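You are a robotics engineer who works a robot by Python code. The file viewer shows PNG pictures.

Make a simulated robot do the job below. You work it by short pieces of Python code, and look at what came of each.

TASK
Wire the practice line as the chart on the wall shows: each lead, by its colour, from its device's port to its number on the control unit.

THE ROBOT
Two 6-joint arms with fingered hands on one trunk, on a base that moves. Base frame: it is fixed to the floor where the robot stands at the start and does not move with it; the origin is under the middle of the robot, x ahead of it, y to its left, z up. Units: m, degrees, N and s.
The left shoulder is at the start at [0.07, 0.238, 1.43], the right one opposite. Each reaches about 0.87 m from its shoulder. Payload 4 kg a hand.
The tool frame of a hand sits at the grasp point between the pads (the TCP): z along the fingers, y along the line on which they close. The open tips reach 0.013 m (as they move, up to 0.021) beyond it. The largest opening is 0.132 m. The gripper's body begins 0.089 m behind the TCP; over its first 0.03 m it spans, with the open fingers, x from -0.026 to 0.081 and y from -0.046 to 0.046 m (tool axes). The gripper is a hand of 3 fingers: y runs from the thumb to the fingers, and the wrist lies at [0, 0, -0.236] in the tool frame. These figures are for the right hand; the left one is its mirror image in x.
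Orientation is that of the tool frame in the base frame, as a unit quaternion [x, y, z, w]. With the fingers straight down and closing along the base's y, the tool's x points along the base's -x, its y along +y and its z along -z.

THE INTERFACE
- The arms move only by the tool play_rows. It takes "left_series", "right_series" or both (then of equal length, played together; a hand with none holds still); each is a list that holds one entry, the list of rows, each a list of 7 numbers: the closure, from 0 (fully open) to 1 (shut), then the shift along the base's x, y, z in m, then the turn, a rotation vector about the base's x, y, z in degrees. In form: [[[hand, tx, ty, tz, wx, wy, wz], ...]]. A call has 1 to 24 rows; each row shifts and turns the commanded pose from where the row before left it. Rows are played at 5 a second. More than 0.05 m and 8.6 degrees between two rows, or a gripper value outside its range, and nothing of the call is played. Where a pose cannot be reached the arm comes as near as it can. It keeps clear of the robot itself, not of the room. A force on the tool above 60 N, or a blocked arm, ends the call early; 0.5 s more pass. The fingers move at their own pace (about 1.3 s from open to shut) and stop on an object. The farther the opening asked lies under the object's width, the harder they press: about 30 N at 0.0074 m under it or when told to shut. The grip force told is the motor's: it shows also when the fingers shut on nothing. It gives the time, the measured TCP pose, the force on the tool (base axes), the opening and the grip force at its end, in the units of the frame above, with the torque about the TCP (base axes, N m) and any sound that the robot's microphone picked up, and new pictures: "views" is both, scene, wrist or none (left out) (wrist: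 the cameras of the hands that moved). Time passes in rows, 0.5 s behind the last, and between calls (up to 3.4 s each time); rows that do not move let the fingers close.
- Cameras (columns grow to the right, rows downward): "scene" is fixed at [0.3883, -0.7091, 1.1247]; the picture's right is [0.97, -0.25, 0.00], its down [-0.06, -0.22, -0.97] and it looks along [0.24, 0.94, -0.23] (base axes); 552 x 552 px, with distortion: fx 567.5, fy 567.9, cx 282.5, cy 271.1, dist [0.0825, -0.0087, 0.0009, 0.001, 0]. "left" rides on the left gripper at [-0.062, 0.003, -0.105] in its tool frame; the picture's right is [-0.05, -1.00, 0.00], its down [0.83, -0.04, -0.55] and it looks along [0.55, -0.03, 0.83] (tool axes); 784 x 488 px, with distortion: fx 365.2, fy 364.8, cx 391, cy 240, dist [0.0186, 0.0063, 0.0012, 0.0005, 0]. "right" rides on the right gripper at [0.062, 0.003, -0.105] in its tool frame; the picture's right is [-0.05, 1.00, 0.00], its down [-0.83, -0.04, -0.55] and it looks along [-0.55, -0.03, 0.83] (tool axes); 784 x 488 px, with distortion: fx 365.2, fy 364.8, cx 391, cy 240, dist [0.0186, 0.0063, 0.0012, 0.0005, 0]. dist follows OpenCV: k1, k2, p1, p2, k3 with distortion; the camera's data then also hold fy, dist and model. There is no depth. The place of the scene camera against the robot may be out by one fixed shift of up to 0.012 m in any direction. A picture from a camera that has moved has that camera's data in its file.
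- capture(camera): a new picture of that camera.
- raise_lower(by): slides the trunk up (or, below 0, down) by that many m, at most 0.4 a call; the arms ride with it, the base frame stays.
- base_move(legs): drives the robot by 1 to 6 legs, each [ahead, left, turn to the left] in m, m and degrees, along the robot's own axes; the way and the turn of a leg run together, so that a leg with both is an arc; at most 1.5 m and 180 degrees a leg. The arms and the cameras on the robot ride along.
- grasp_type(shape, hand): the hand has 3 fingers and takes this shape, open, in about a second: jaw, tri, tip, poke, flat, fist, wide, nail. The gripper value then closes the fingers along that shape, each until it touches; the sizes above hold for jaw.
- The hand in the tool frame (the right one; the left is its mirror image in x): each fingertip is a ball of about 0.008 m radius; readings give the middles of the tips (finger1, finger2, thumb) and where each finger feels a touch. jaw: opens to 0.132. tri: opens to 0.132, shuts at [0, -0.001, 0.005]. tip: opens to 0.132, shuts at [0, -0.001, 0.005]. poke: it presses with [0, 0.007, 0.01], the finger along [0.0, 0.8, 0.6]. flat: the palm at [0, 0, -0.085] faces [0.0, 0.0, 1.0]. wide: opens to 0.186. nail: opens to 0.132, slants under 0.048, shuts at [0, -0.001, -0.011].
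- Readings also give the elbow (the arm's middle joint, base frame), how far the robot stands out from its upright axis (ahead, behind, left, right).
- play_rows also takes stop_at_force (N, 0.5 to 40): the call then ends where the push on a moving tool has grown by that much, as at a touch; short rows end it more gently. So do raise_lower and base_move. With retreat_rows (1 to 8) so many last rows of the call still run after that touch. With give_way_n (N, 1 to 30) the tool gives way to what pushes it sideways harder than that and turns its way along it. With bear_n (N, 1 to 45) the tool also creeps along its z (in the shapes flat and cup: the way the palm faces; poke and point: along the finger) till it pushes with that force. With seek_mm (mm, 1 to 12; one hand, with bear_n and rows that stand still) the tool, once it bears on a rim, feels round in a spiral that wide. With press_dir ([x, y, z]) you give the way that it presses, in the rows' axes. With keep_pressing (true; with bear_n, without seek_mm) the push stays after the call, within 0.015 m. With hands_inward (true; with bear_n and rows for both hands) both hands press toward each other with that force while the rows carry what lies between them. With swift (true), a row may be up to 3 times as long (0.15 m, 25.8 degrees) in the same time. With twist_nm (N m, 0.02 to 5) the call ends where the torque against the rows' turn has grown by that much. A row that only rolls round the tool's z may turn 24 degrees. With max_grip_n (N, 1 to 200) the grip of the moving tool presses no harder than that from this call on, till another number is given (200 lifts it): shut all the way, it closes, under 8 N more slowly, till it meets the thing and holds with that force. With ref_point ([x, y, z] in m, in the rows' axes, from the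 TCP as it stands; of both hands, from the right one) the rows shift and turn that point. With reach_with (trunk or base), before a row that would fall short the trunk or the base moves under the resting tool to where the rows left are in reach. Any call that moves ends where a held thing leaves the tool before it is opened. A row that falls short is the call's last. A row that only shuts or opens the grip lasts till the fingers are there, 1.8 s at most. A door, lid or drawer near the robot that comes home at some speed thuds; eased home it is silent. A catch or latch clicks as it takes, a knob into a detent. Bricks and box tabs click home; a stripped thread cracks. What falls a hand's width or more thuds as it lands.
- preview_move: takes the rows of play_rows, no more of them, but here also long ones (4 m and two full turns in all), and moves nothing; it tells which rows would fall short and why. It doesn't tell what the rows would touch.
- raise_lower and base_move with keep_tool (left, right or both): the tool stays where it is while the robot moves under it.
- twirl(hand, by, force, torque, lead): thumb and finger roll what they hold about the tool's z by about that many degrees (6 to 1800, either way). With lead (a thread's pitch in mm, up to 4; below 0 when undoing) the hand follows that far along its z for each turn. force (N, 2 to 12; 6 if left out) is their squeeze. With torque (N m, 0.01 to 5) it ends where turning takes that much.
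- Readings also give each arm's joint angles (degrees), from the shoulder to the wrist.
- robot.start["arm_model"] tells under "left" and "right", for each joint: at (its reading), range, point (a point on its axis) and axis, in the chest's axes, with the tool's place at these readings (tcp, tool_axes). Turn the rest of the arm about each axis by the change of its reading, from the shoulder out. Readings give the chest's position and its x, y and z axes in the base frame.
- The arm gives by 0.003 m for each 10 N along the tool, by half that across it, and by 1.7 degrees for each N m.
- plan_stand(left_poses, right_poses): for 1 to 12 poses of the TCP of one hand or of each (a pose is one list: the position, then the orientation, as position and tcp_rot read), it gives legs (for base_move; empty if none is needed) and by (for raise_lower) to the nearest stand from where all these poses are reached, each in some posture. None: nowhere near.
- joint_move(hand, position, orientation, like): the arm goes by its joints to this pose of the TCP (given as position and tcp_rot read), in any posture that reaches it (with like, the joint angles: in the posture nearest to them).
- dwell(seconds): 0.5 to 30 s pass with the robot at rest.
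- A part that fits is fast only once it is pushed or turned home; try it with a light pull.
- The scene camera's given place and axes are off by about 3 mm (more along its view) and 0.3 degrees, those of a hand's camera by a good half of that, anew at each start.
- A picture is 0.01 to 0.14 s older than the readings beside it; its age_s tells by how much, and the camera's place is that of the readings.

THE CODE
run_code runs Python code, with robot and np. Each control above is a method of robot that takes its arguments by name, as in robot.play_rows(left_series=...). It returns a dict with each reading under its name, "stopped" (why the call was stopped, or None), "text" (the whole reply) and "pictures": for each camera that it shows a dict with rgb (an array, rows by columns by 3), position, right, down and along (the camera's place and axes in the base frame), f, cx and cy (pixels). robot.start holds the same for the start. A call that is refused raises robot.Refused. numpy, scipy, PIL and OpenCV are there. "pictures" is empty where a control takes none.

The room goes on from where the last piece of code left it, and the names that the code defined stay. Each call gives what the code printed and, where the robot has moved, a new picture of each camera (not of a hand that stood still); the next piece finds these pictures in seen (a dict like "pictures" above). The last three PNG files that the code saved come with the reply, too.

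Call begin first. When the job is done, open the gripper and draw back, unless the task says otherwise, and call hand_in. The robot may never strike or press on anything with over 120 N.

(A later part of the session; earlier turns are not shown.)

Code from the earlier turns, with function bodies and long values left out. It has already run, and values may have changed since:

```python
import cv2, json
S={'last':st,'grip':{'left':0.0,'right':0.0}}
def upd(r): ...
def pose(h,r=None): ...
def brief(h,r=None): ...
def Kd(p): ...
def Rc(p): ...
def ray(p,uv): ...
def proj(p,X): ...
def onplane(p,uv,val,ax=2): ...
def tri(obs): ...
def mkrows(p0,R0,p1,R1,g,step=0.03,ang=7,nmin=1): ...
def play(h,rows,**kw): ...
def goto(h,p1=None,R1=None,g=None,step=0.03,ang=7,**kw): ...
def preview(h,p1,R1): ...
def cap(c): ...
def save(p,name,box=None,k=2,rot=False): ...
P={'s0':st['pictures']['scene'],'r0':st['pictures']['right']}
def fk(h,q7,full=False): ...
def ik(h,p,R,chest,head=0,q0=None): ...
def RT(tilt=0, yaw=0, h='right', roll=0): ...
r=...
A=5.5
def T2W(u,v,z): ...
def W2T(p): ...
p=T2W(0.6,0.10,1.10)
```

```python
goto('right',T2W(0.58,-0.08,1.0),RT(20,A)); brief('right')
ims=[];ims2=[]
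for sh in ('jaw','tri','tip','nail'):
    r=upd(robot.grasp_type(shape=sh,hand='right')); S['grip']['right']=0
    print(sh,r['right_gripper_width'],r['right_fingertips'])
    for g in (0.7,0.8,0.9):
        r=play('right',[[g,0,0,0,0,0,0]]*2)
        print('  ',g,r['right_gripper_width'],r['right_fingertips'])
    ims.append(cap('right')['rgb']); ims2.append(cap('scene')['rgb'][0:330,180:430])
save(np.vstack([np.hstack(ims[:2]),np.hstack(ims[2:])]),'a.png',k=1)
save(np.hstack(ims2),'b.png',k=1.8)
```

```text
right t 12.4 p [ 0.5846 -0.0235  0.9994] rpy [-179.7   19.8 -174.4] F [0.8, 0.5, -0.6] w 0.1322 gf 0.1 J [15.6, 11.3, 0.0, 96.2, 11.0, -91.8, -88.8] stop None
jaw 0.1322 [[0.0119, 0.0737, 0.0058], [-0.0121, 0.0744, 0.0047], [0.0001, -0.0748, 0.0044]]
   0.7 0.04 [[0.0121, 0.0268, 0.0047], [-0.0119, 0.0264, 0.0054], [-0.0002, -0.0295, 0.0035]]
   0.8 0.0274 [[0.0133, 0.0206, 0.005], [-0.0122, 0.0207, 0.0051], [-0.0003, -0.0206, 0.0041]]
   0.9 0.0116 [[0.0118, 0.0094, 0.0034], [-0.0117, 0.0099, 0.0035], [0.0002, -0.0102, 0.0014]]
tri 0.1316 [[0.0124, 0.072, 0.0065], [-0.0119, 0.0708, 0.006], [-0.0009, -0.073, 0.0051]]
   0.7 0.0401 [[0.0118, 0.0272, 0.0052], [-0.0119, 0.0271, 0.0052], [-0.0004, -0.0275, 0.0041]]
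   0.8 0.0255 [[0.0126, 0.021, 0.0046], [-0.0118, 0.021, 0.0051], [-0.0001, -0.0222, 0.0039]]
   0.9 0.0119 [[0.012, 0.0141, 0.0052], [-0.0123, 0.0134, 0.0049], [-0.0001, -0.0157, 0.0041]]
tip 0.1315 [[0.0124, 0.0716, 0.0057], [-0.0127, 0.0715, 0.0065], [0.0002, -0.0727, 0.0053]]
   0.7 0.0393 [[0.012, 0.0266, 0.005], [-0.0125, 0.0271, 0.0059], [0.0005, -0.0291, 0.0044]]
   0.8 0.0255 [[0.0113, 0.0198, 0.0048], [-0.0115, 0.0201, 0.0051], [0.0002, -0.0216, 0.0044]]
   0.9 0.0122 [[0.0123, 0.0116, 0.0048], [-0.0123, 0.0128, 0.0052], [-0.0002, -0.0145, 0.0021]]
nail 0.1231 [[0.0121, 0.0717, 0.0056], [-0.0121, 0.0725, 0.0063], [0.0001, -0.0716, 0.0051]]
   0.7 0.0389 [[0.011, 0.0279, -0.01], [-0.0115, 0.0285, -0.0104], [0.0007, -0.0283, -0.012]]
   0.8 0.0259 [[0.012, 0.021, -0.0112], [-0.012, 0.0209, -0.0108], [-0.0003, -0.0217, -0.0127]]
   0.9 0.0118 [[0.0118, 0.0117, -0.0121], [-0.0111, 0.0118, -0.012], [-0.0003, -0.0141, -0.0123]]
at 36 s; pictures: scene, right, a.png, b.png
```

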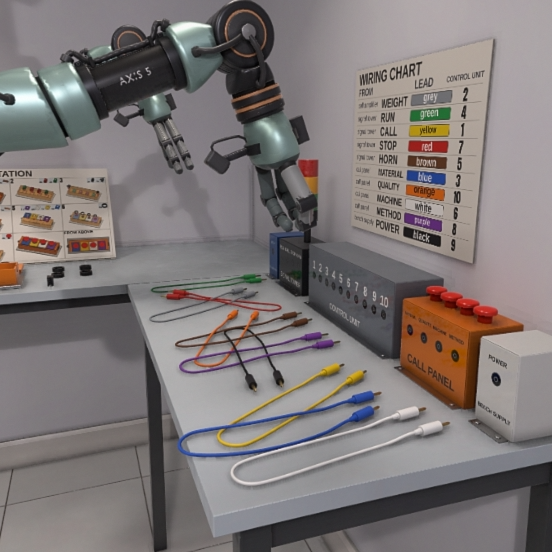

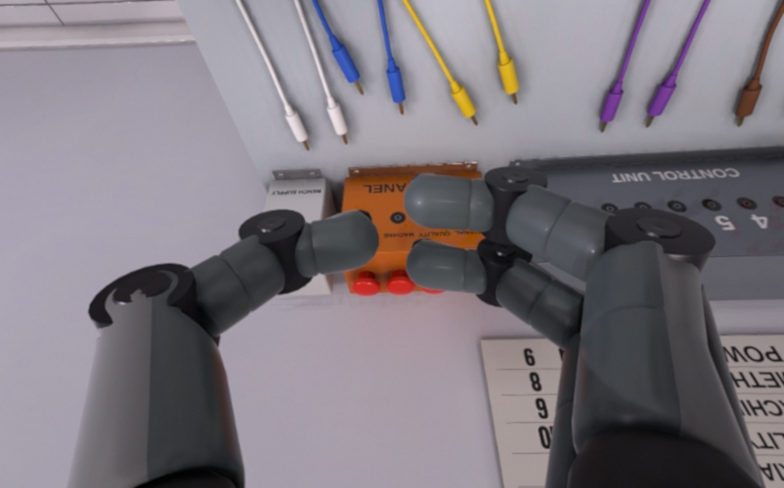

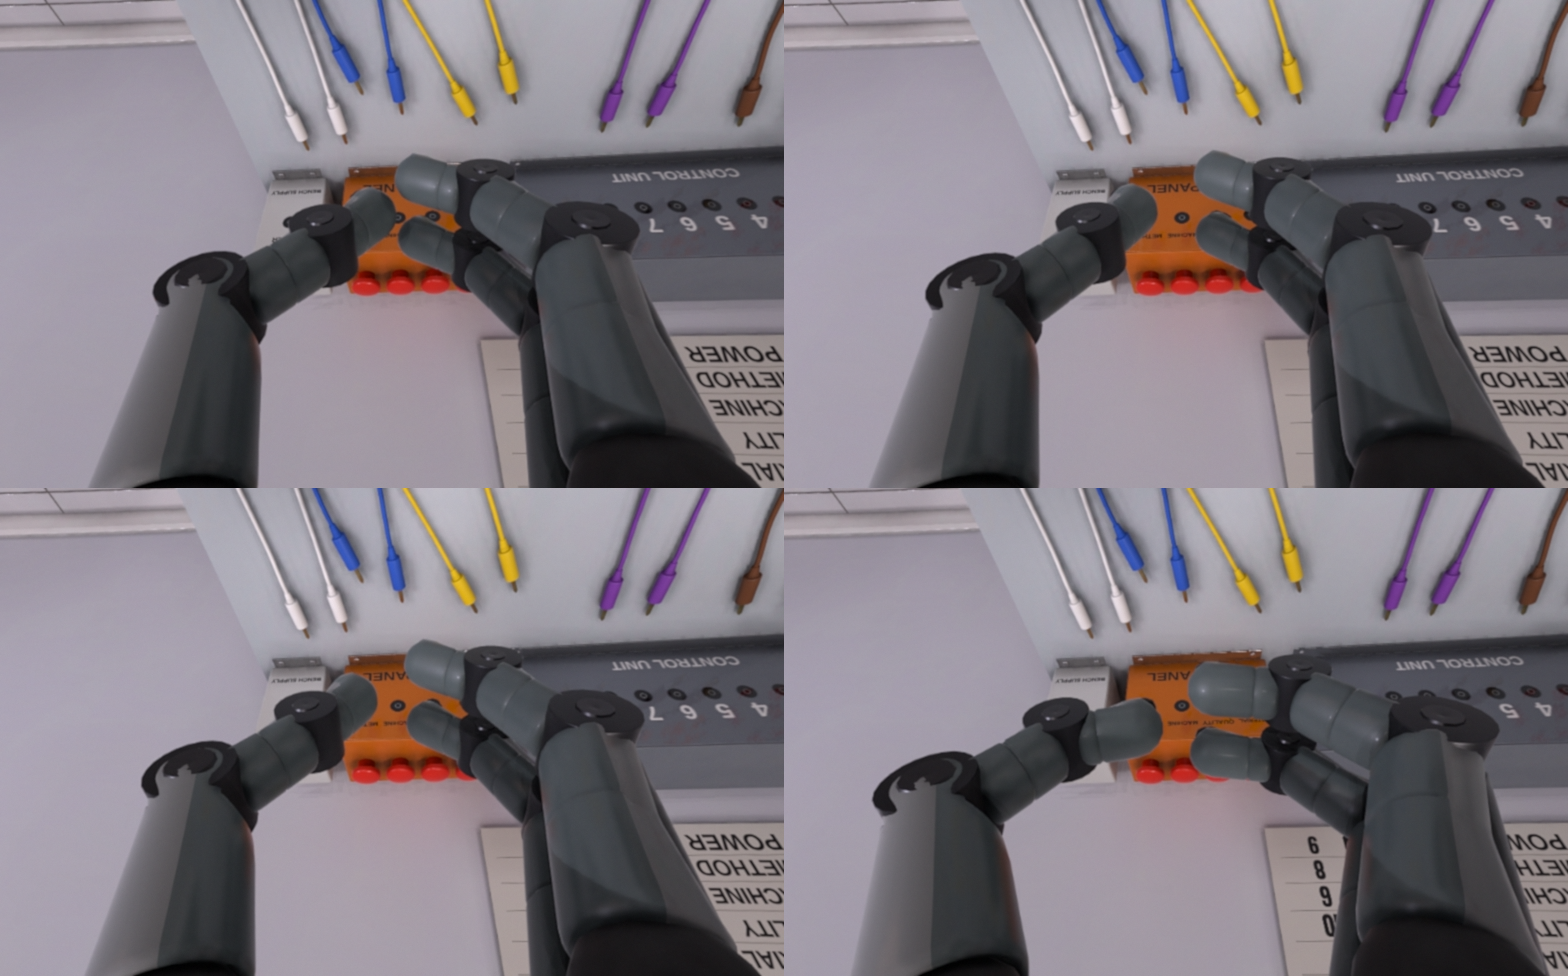

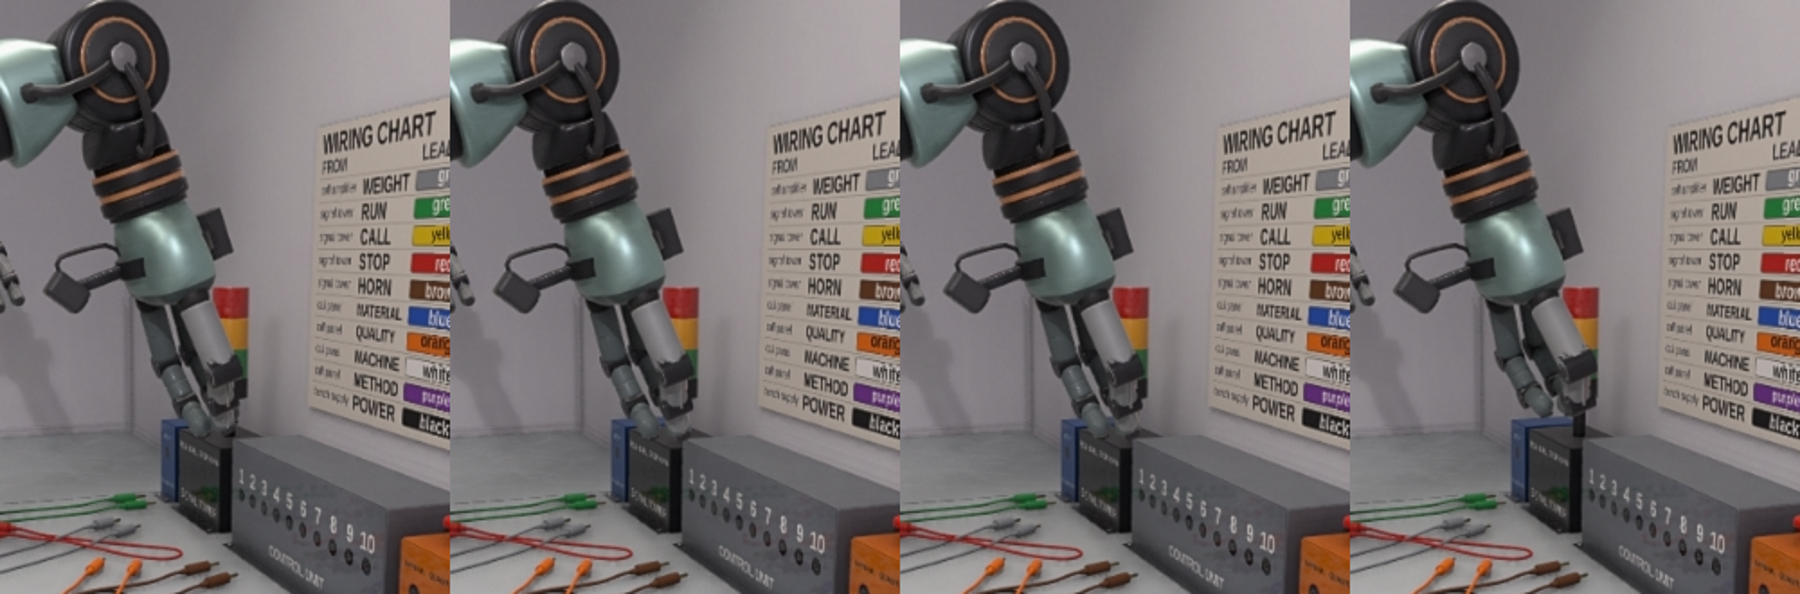

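```python
r=upd(robot.grasp_type(shape='jaw',hand='right')); S['grip']['right']=0
for q in ([0,10,0,110,0,-75,-90],[-10,10,0,125,0,-80,-90],[-20,15,0,130,0,-80,-90]):
    p,R,pts=fk('left',q,True); print(q,p,R[:,2],pts[3])
A0=A;A=0
for cx,cz in ((0.15,1.28),(0.18,1.28),(0.18,1.25),(0.2,1.3)):
    print(cx,cz)
    for u,z,dv,yaw,t in ((0.79,0.825,0,0,0),(0.79,0.825,-0.15,0,0),(0.79,0.825,0.1,0,0),(0.79,0.9,0,0,0),(0.5,0.765,0,0,0),(0.5,0.87,0,0,0),(0.55,0.87,-0.15,0,0),(0.55,0.87,0,90,0),(0.55,0.87,0,-80,0)):
        print('   ',u,z,dv,yaw,ik('right',[u,-0.238+dv,z],RT(t,yaw),[cx,0,cz]))
A=A0
```

```text
[0, 10, 0, 110, 0, -75, -90] [ 0.54    0.3122 -0.4258] [ 0.5754  0.1431 -0.8053] [ 0.0975  0.2924 -0.3148]
[-10, 10, 0, 125, 0, -80, -90] [ 0.4766  0.2943 -0.4015] [ 0.5772  0.1236 -0.8072] [ 0.0423  0.2924 -0.3153]
[-20, 15, 0, 130, 0, -80, -90] [ 0.4146  0.3125 -0.4253] [ 0.5094  0.1672 -0.8441] [-0.0102  0.3197 -0.3005]
0.15 1.28
    0.79 0.825 0 0 (array([ 48.,  -0.,   0.,  43.,  -0., -91., -90.]), 0.0)
    0.79 0.825 -0.15 0 (array([  55.,   14.,    0.,   28.,    8.,  -84., -102.]), 0.0)
    0.79 0.825 0.1 0 (array([ 50., -10.,   0.,  37.,  -6., -88., -82.]), 0.0)
    0.79 0.9 0 0 (array([  48.,   -0.,    0.,   55.,   -0., -104.,  -90.]), 0.0)
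    0.5 0.765 0 0 (array([ -11.,   -0.,    0.,  114.,   -0., -103.,  -90.]), 0.0)
    0.5 0.87 0 0 (array([ -10.,   -1.,    0.,  131.,   -2., -115.,  -91.]), 0.112)
    0.55 0.87 -0.15 0 (array([  -0.,   41.,    0.,  112.,   43., -107.,  -75.]), 0.0)
    0.55 0.87 0 90 (array([  -1.,    7.,    0.,  121.,   12., -115., -172.]), 0.13)
    0.55 0.87 0 -80 (array([  -1.,   -0.,    0.,  121.,   -1., -115.,  -10.]), 0.112)
0.18 1.28
    0.79 0.825 0 0 (array([ 39.,  -0.,   0.,  58.,  -0., -97., -90.]), 0.0)
    0.79 0.825 -0.15 0 (array([  43.,   16.,    0.,   49.,   11.,  -93., -100.]), 0.0)
    0.79 0.825 0.1 0 (array([ 41., -11.,   0.,  54.,  -8., -95., -84.]), 0.0)
    0.79 0.9 0 0 (array([  42.,   -0.,    0.,   68.,   -0., -109.,  -90.]), 0.0)
    0.5 0.765 0 0 (array([ -16.,   -0.,    0.,  119.,   -0., -102.,  -90.]), 0.0)
    0.5 0.87 0 0 (array([ -16.,   -3.,    0.,  136.,   -3., -115.,  -92.]), 0.101)
    0.55 0.87 -0.15 0 (array([  -8.,   48.,    0.,  118.,   49., -101.,  -69.]), 0.0)
    0.55 0.87 0 90 (array([  -6.,    8.,    0.,  127.,   12., -115., -172.]), 0.124)
    0.55 0.87 0 -80 (array([  -7.,   -1.,    0.,  127.,   -1., -115.,  -11.]), 0.114)
0.18 1.25
    0.79 0.825 0 0 (array([  40.,   -0.,    0.,   62.,   -0., -102.,  -90.]), 0.0)
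    0.79 0.825 -0.15 0 (array([  43.,   16.,    0.,   54.,   12.,  -98., -100.]), 0.0)
    0.79 0.825 0.1 0 (array([  41.,  -11.,    0.,   59.,   -9., -100.,  -84.]), 0.0)
    0.79 0.9 0 0 (array([  43.,   -0.,    0.,   70.,   -0., -114.,  -90.]), 0.0)
    0.5 0.765 0 0 (array([ -16.,   -0.,    0.,  123.,   -0., -108.,  -90.]), 0.0)
    0.5 0.87 0 0 (array([ -14.,   21.,    0.,  139.,   29., -115.,  -69.]), 0.158)
    0.55 0.87 -0.15 0 (array([  -6.,   53.,    0.,  121.,   55., -102.,  -65.]), 0.0)
    0.55 0.87 0 90 (array([  -6.,   15.,    0.,  131.,   23., -115., -166.]), 0.187)
    0.55 0.87 0 -80 (array([  -6.,   15.,    0.,  131.,   23., -115.,    4.]), 0.187)
0.2 1.3
    0.79 0.825 0 0 (array([ 34.,  -0.,   0.,  62.,  -0., -97., -90.]), 0.0)
    0.79 0.825 -0.15 0 (array([  38.,   16.,    0.,   54.,   13.,  -93., -100.]), 0.0)
    0.79 0.825 0.1 0 (array([ 36., -11.,   0.,  59.,  -9., -95., -84.]), 0.0)
    0.79 0.9 0 0 (array([  37.,   -0.,    0.,   73.,   -0., -109.,  -90.]), 0.0)
    0.5 0.765 0 0 (array([-21.,  -0.,   0., 118.,  -0., -98., -90.]), 0.0)
    0.5 0.87 0 0 (array([ -18.,   -1.,    0.,  135.,   -1., -115.,  -90.]), 0.039)
    0.55 0.87 -0.15 0 (array([-13.,  50.,   0., 119.,  49., -96., -68.]), 0.0)
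    0.55 0.87 0 90 (array([  -9.,    7.,    0.,  127.,   11., -115., -172.]), 0.086)
    0.55 0.87 0 -80 (array([  -9.,   -0.,    0.,  127.,   -1., -115.,  -10.]), 0.058)
at 37 s; pictures: scene, right
```

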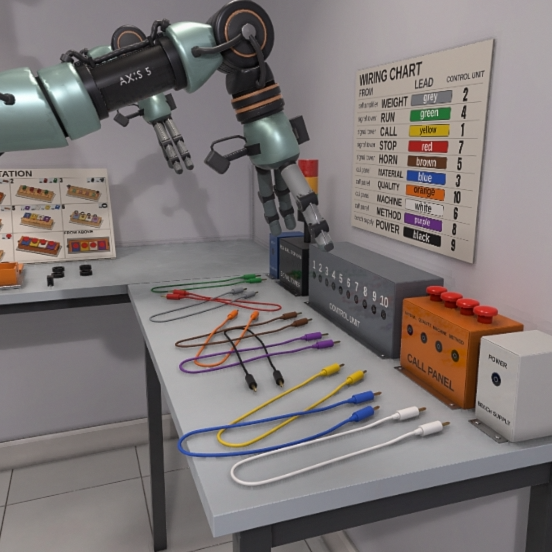

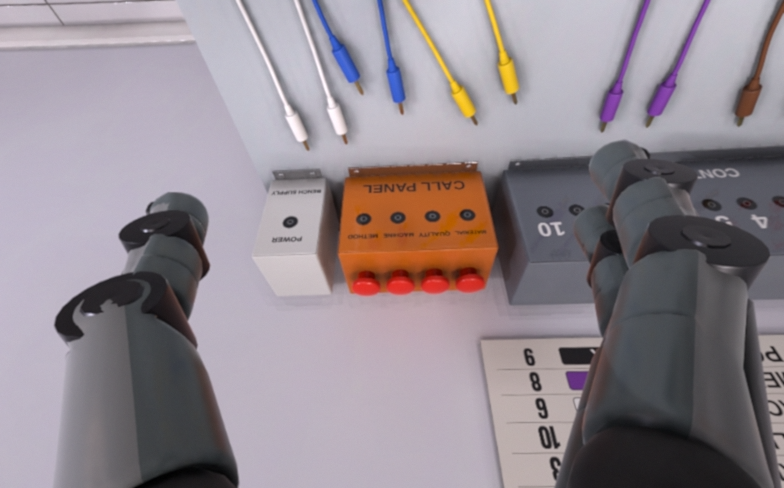

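```python
P['r4']=seen['right']
def basepose():
    x,y,hd=S['last']['robot x, y, heading']; return W2T(np.array([x,y,0]))[:2],hd
def drive(u=None,v=None,hd=None,**kw):
    (u0,v0),h0=basepose()
    u=u0 if u is None else u; v=v0 if v is None else v; hd=A if hd is None else hd
    d=T2W(u-u0,v-v0,0); c,s=np.cos(np.radians(h0)),np.sin(np.radians(h0))
    turn=hd-h0 if abs(hd-h0)>1.0 else 0.0
    r=upd(robot.base_move(legs=[[float(c*d[0]+s*d[1]),float(-s*d[0]+c*d[1]),float(turn)]],**kw))
    print('base',basepose(),r['stopped'],'chest z',r['chest position'][2]); return r
def safe_goto(h,p,R,**kw):
    t=preview(h,p,R)
    if 'fall short' in t and 'no row' not in t and 'would fall short' in t:
        print('NOT MOVED:',t[:400]); return None
    return goto(h,p,R,**kw)
print(basepose())
print(preview('left',T2W(0.49,0.50,1.09),RT(35,A,'left')))
safe_goto('left',T2W(0.49,0.50,1.09),RT(35,A,'left'));brief('left')
safe_goto('right',T2W(0.49,-0.06,1.09),RT(35,A));brief('right')
P['l5']=cap('left');P['r5']=cap('right')
```

```text
(array([0.0088, 0.2179]), 5.5)
every row is in reach
left fingertips at the last pose, as now bent (base frame): [[0.44, 0.471, 1.078], [0.459, 0.472, 1.092], [0.435, 0.62, 1.087]]
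left t 38.4 p [0.4392 0.5444 1.0896] rpy [-179.6  -35.3    5. ] F [0.6, -0.9, 0.7] w 0.132 gf 0.1 J [-4.9, 18.5, 0.0, 132.7, 13.9, -90.9, -78.0] stop None
right t 39.9 p [ 0.4931 -0.0123  1.0904] rpy [ 179.9   35.5 -174.2] F [0.0, -0.3, -0.9] w 0.1316 gf 0.0 J [-5.0, 20.1, 0.0, 132.6, 15.3, -90.3, -76.6] stop None
at 40 s; pictures: scene, right, left
```

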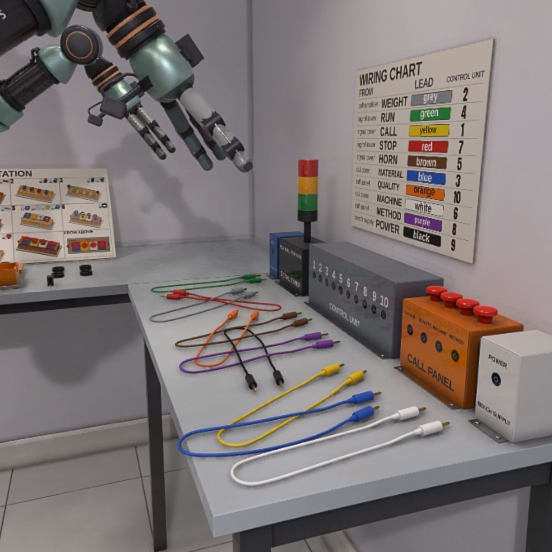

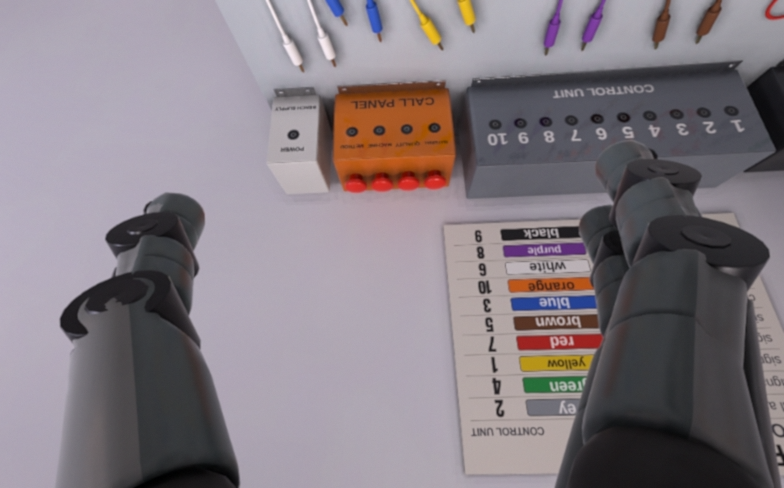

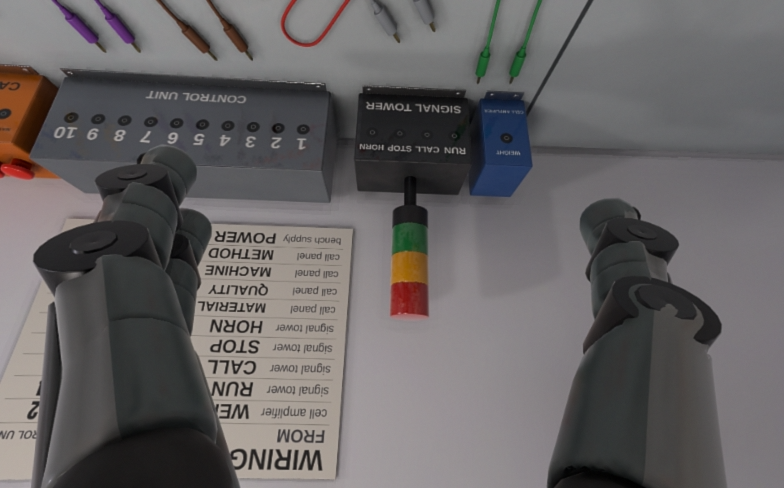

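```python
def ortho(p,u0,u1,v0,v1,z,res=0.0005,grid=0.05):
    us=np.arange(u1,u0,-res);vs=np.arange(v1,v0,-res)
    V,U=np.meshgrid(vs,us)
    c,s=np.cos(np.radians(A)),np.sin(np.radians(A))
    X=np.stack([c*U-s*V,s*U+c*V,np.full_like(U,z)],-1)
    return remap(p,X,[(0,us),(1,vs)],grid)
def fproj(p,X):
    K,d=Kd(p);Xc=(X-np.array(p['position']))@Rc(p)
    zc=np.maximum(Xc[...,2],1e-3);x=Xc[...,0]/zc;y=Xc[...,1]/zc;r2=x*x+y*y;k=1+d[0]*r2+d[1]*r2*r2
    xd=x*k+2*d[2]*x*y+d[3]*(r2+2*x*x);yd=y*k+d[2]*(r2+2*y*y)+2*d[3]*x*y
    return K[0,0]*xd+K[0,2],K[1,1]*yd+K[1,2]
def remap(p,X,axes,grid):
    mx,my=fproj(p,X)
    im=cv2.remap(p['rgb'],mx.astype(np.float32),my.astype(np.float32),cv2.INTER_CUBIC).copy()
    if grid:
        for ax,vals in axes:
            for g in np.arange(np.ceil(vals.min()/grid),np.floor(vals.max()/grid)+1)*grid:
                i=int(np.argmin(abs(vals-g)))
                if ax==0:
                    im[i,::6]=(0,255,255);cv2.putText(im,'%.3f'%g,(2,i-2),0,0.4,(255,255,0),1)
                else:
                    im[::6,i]=(0,255,255);cv2.putText(im,'%.3f'%g,(i+2,12),0,0.4,(255,255,0),1)
    return im
safe_goto('left',T2W(0.47,0.46,0.99),RT(3,A,'left'));brief('left')
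safe_goto('right',T2W(0.47,-0.02,0.99),RT(3,A));brief('right')
P['l6']=cap('left');P['r6']=cap('right')
save(ortho(P['l6'],0.38,0.85,0.1,0.8,0.76),'a.png',k=1)
save(ortho(P['r6'],0.38,0.85,-0.3,0.4,0.76),'b.png',k=1)
```

```text
left t 41.4 p [0.4246 0.5015 0.9919] rpy [-179.9   -2.6    5.5] F [-0.8, -0.4, -0.5] w 0.132 gf 0.1 J [9.1, 0.2, 0.0, 106.8, 0.3, -113.2, -90.1] stop None
right t 43.4 p [0.4711 0.0247 0.9914] rpy [-180.     3.1 -174.5] F [-0.3, -0.9, 0.6] w 0.1316 gf 0.0 J [8.8, 0.9, 0.0, 107.1, 1.0, -112.6, -89.7] stop None
at 43 s; pictures: scene, right, left, a.png, b.png
```

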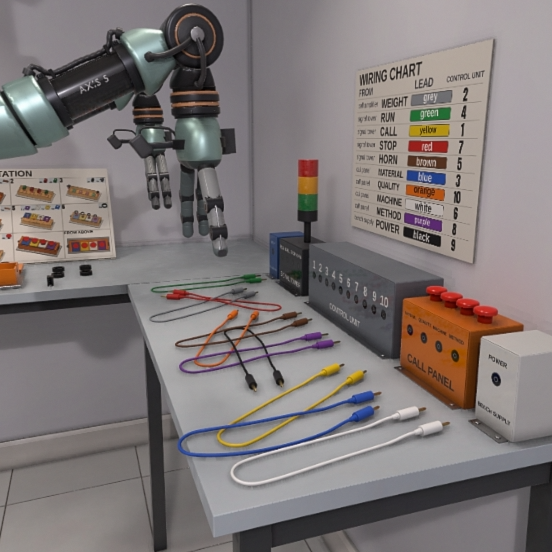

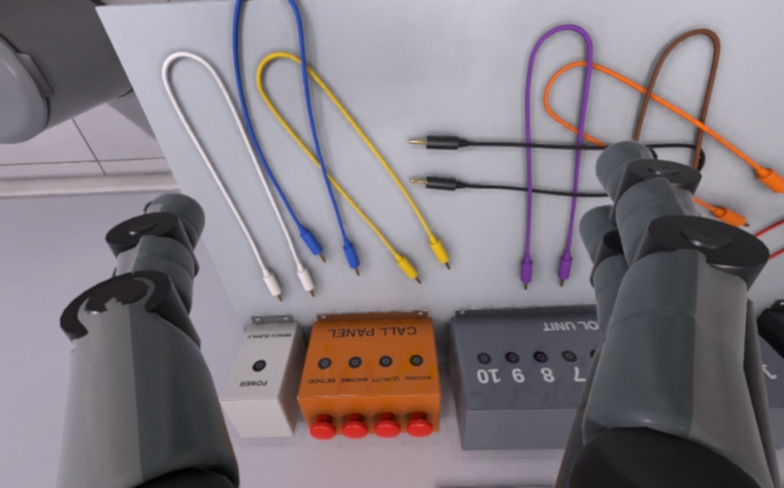

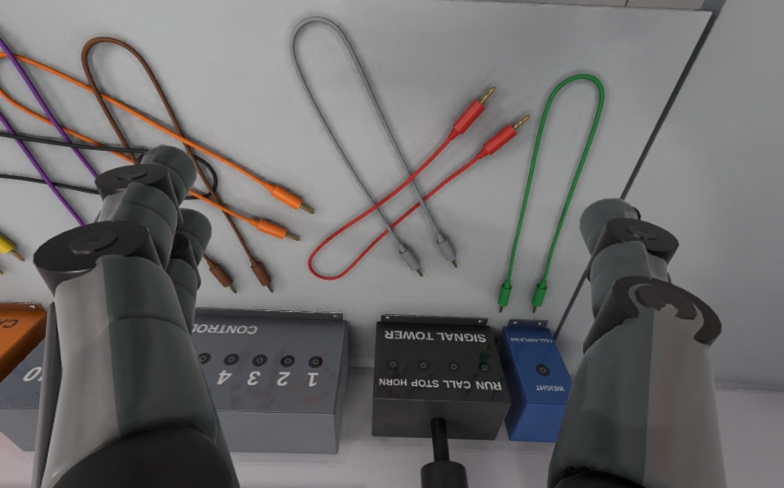

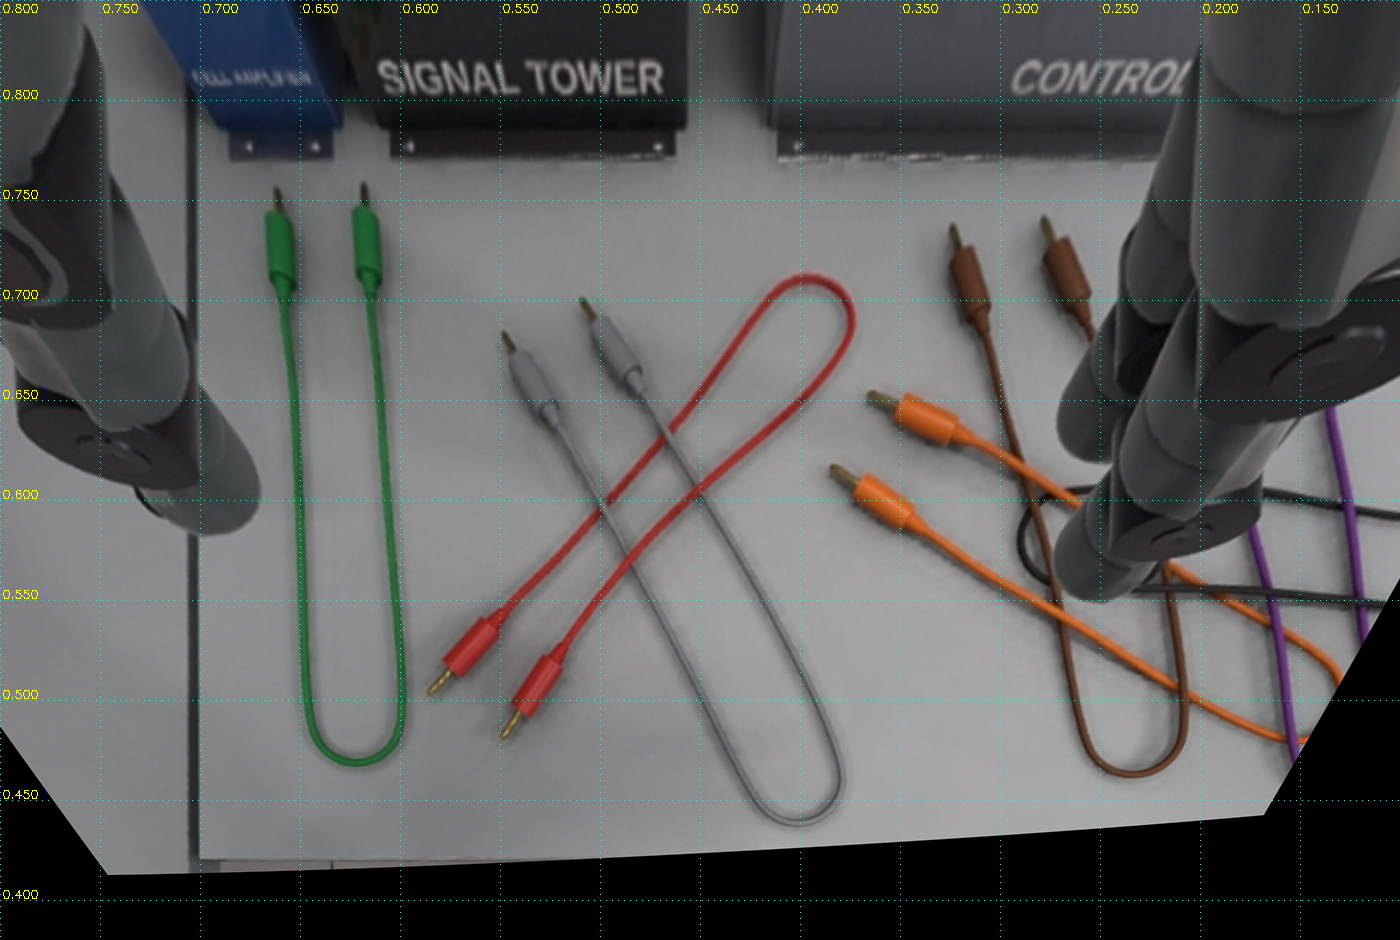

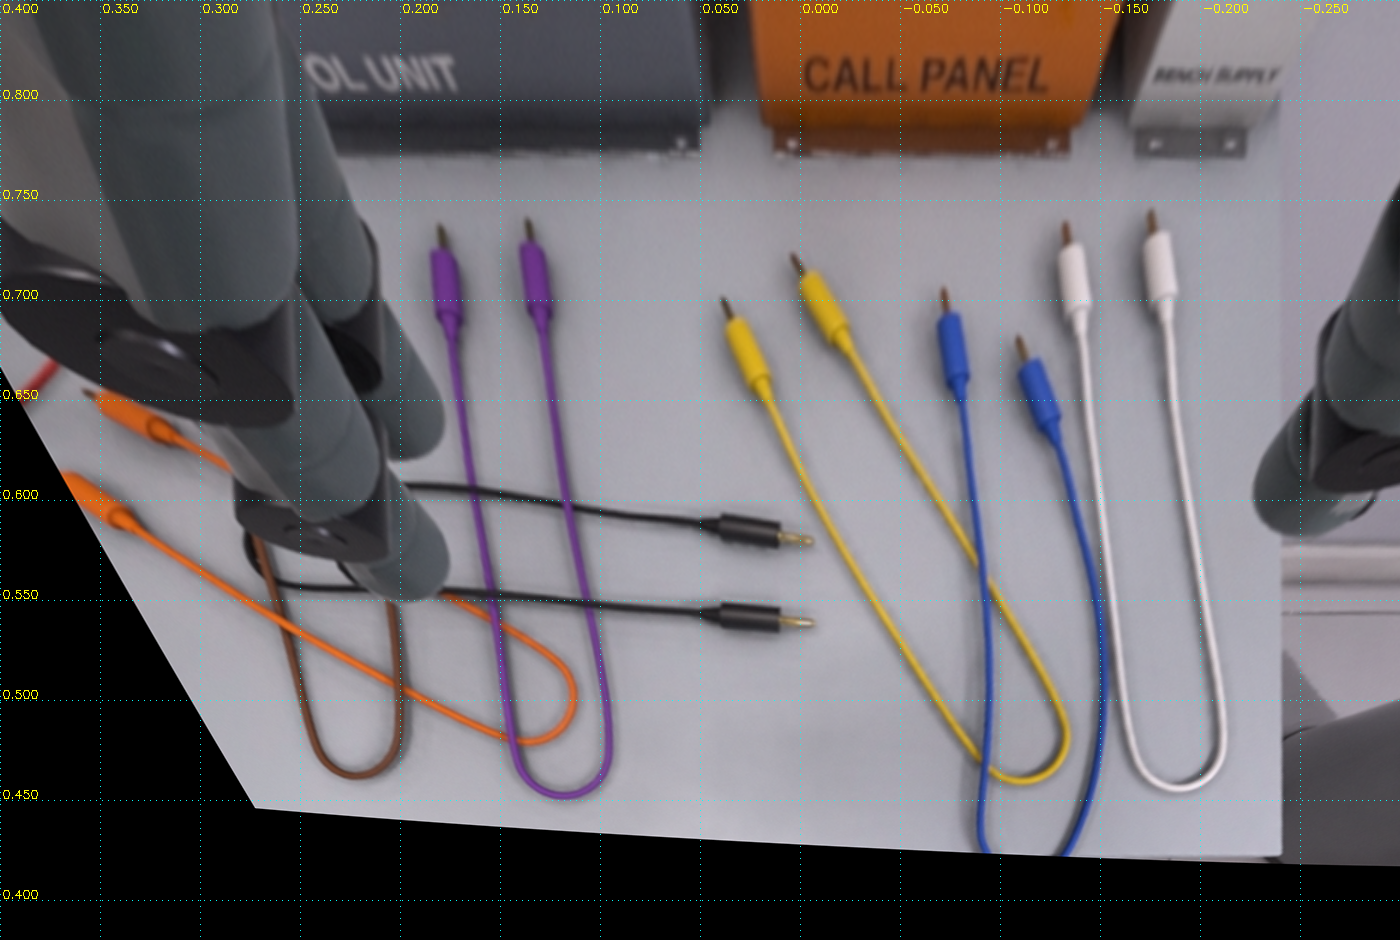

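```python
def idle(h):
    c=W2T(np.array(S['last']['chest position'])); sg=1 if h=='left' else -1
    return T2W(c[0]+0.475,c[1]+sg*0.28,c[2]-0.335),RT(35,A,h)
for h in ('left','right'):
    safe_goto(h,*idle(h))
drive(u=0.18,v=0.2)
r=upd(robot.raise_lower(by=-0.12)); print(r['text'])
```

```text
base (array([0.1818, 0.2038]), 5.8) None chest z 1.4293
time: 50.6
left_position: [0.611, 0.5456, 0.9746]
left_tcp_rot: [0.952, 0.047, 0.301, -0.013]
left_ft_force: [-0.2, -0.4, 0.1]
left_torque: [0.01, 0.02, 0.0]
left_gripper_width: 0.132
left_gripper_force: 0.0
left_shape: jaw
left_fingertips: [[-0.0117, 0.0745, 0.005], [0.0122, 0.0744, 0.0052], [0.0002, -0.0753, 0.004]]
left_joint angles: [-4.4, 19.6, 0.0, 133.1, 15.1, -91.8, -76.6]
left_elbow: [0.204, 0.5681, 1.0078]
right_position: [0.6624, -0.0119, 0.9731]
right_tcp_rot: [-0.045, 0.953, 0.014, 0.299]
right_ft_force: [0.0, 0.3, 0.2]
right_torque: [-0.01, 0.01, -0.01]
right_gripper_width: 0.1316
right_gripper_force: 0.0
right_shape: jaw
right_fingertips: [[0.0118, 0.0739, 0.0053], [-0.012, 0.0745, 0.0042], [0.0003, -0.075, 0.0039]]
right_joint angles: [-4.5, 18.8, 0.0, 133.2, 14.2, -92.3, -77.1]
right_elbow: [0.271, -0.1124, 1.0037]
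trunk travel left (down, up): [-0.755, 0.185]
robot x, y, heading: [0.1613, 0.2203, 5.8]
stands out: [0.503, 0.262, 0.41, 0.405]
chest position: [0.1643, 0.2205, 1.3094]
chest axes: [[0.9952, 0.0975, -0.0014], [-0.0975, 0.9952, 0.0], [0.0014, 0.0001, 1.0]]
at 51 s; pictures: scene, right, left
```

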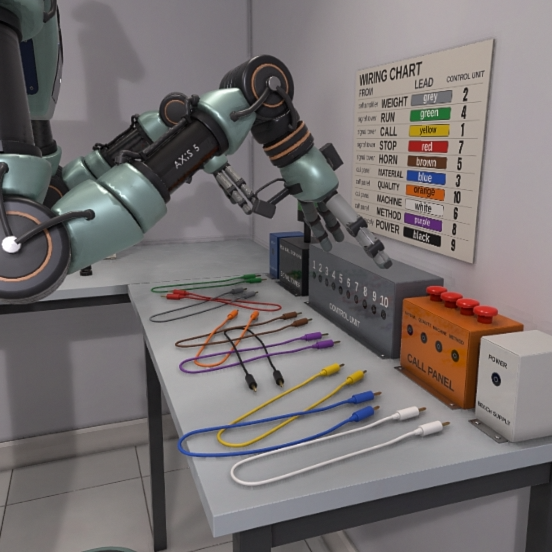

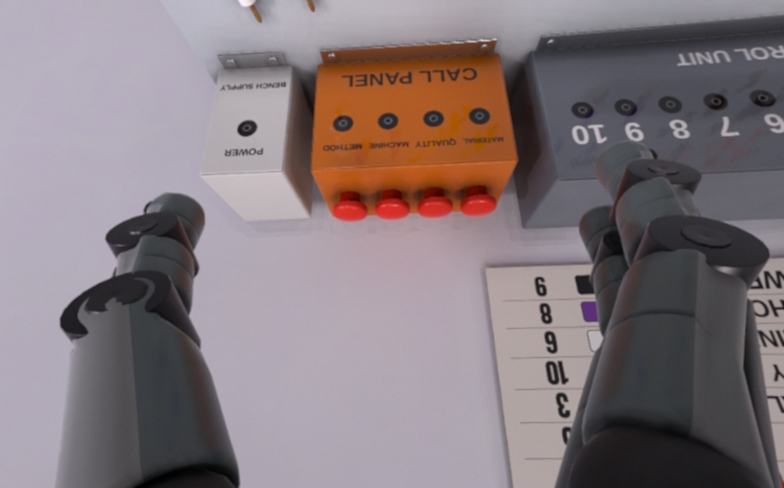

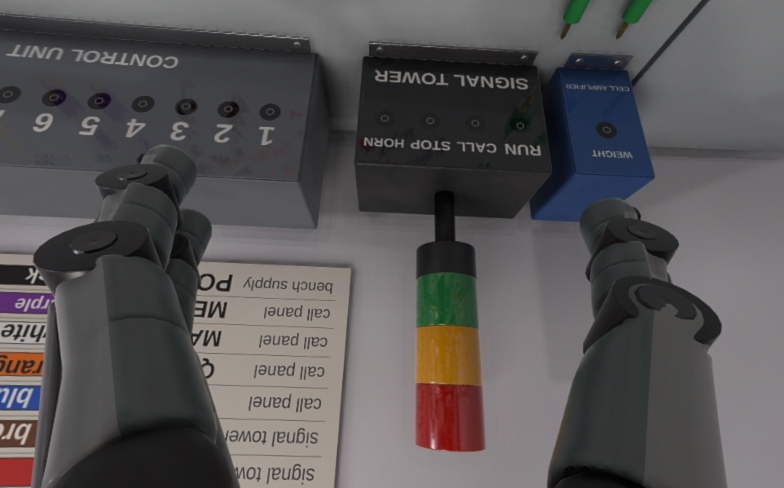

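```python
def shot(h):
    r=robot.capture(camera=h); p=r['pictures'][h]
    if h!='scene':
        if h+'_position' in r: upd(r)
        p['tp'],p['tR']=pose(h); p['h']=h
    return p
print(robot.capture(camera='right').keys())
CAL=[]
for h,v0,sg in (('right',-0.034,1),('left',0.442,-1)):
    CAL.append(shot(h))
    for (u,dv,z,t,yw) in ((0.70,-0.12,0.88,15,22),(0.73,-0.14,0.86,0,0),(0.73,-0.04,0.85,0,0),(0.73,0.06,0.86,0,0),(0.70,0.03,0.88,15,-22),(0.72,-0.04,0.86,35,0)):
        r=safe_goto(h,T2W(u,v0+sg*dv,z),RT(t,A+sg*yw,h))
        if r is None: continue
        upd(robot.dwell(seconds=0.5))
        CAL.append(shot(h))
    safe_goto(h,*idle(h))
print(len(CAL))
def mont(ims,n=2):
    ims=list(ims)
    while len(ims)%n: ims.append(np.zeros_like(ims[0]))
    return np.vstack([np.hstack(ims[i:i+n]) for i in range(0,len(ims),n)])
save(mont([c['rgb'] for c in CAL if c['h']=='right'][1:]),'a.png',k=1)
save(mont([c['rgb'] for c in CAL if c['h']=='left'][1:]),'b.png',k=1)
```

```text
dict_keys(['stopped', 'text', 'taken', 'pictures'])
NOT MOVED: right hand would fall short: row 2 (row 2: the arm would meet the robot's body; short by 0.013 m and 8.0 degrees; the last pose is in reach with the trunk moved by 0.05 m; with reach_with the robot looks for a place from which the rows are in reach)
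right fingertips at the last pose, as now bent (base frame): [[0.71, 0.137, 0.873], [0.732, 0.13, 0.879], [0.678, -0.009, 0.876]]
NOT MOVED: left hand would fall short: row 2 (row 2: the arm would meet the robot's body; short by 0.016 m and 10.0 degrees; the last pose is in reach with the trunk moved by 0.05 m; with reach_with the robot looks for a place from which the rows are in reach)
left fingertips at the last pose, as now bent (base frame): [[0.683, 0.407, 0.871], [0.704, 0.417, 0.877], [0.624, 0.544, 0.875]]
12
at 75 s; pictures: scene, a.png, b.png
```

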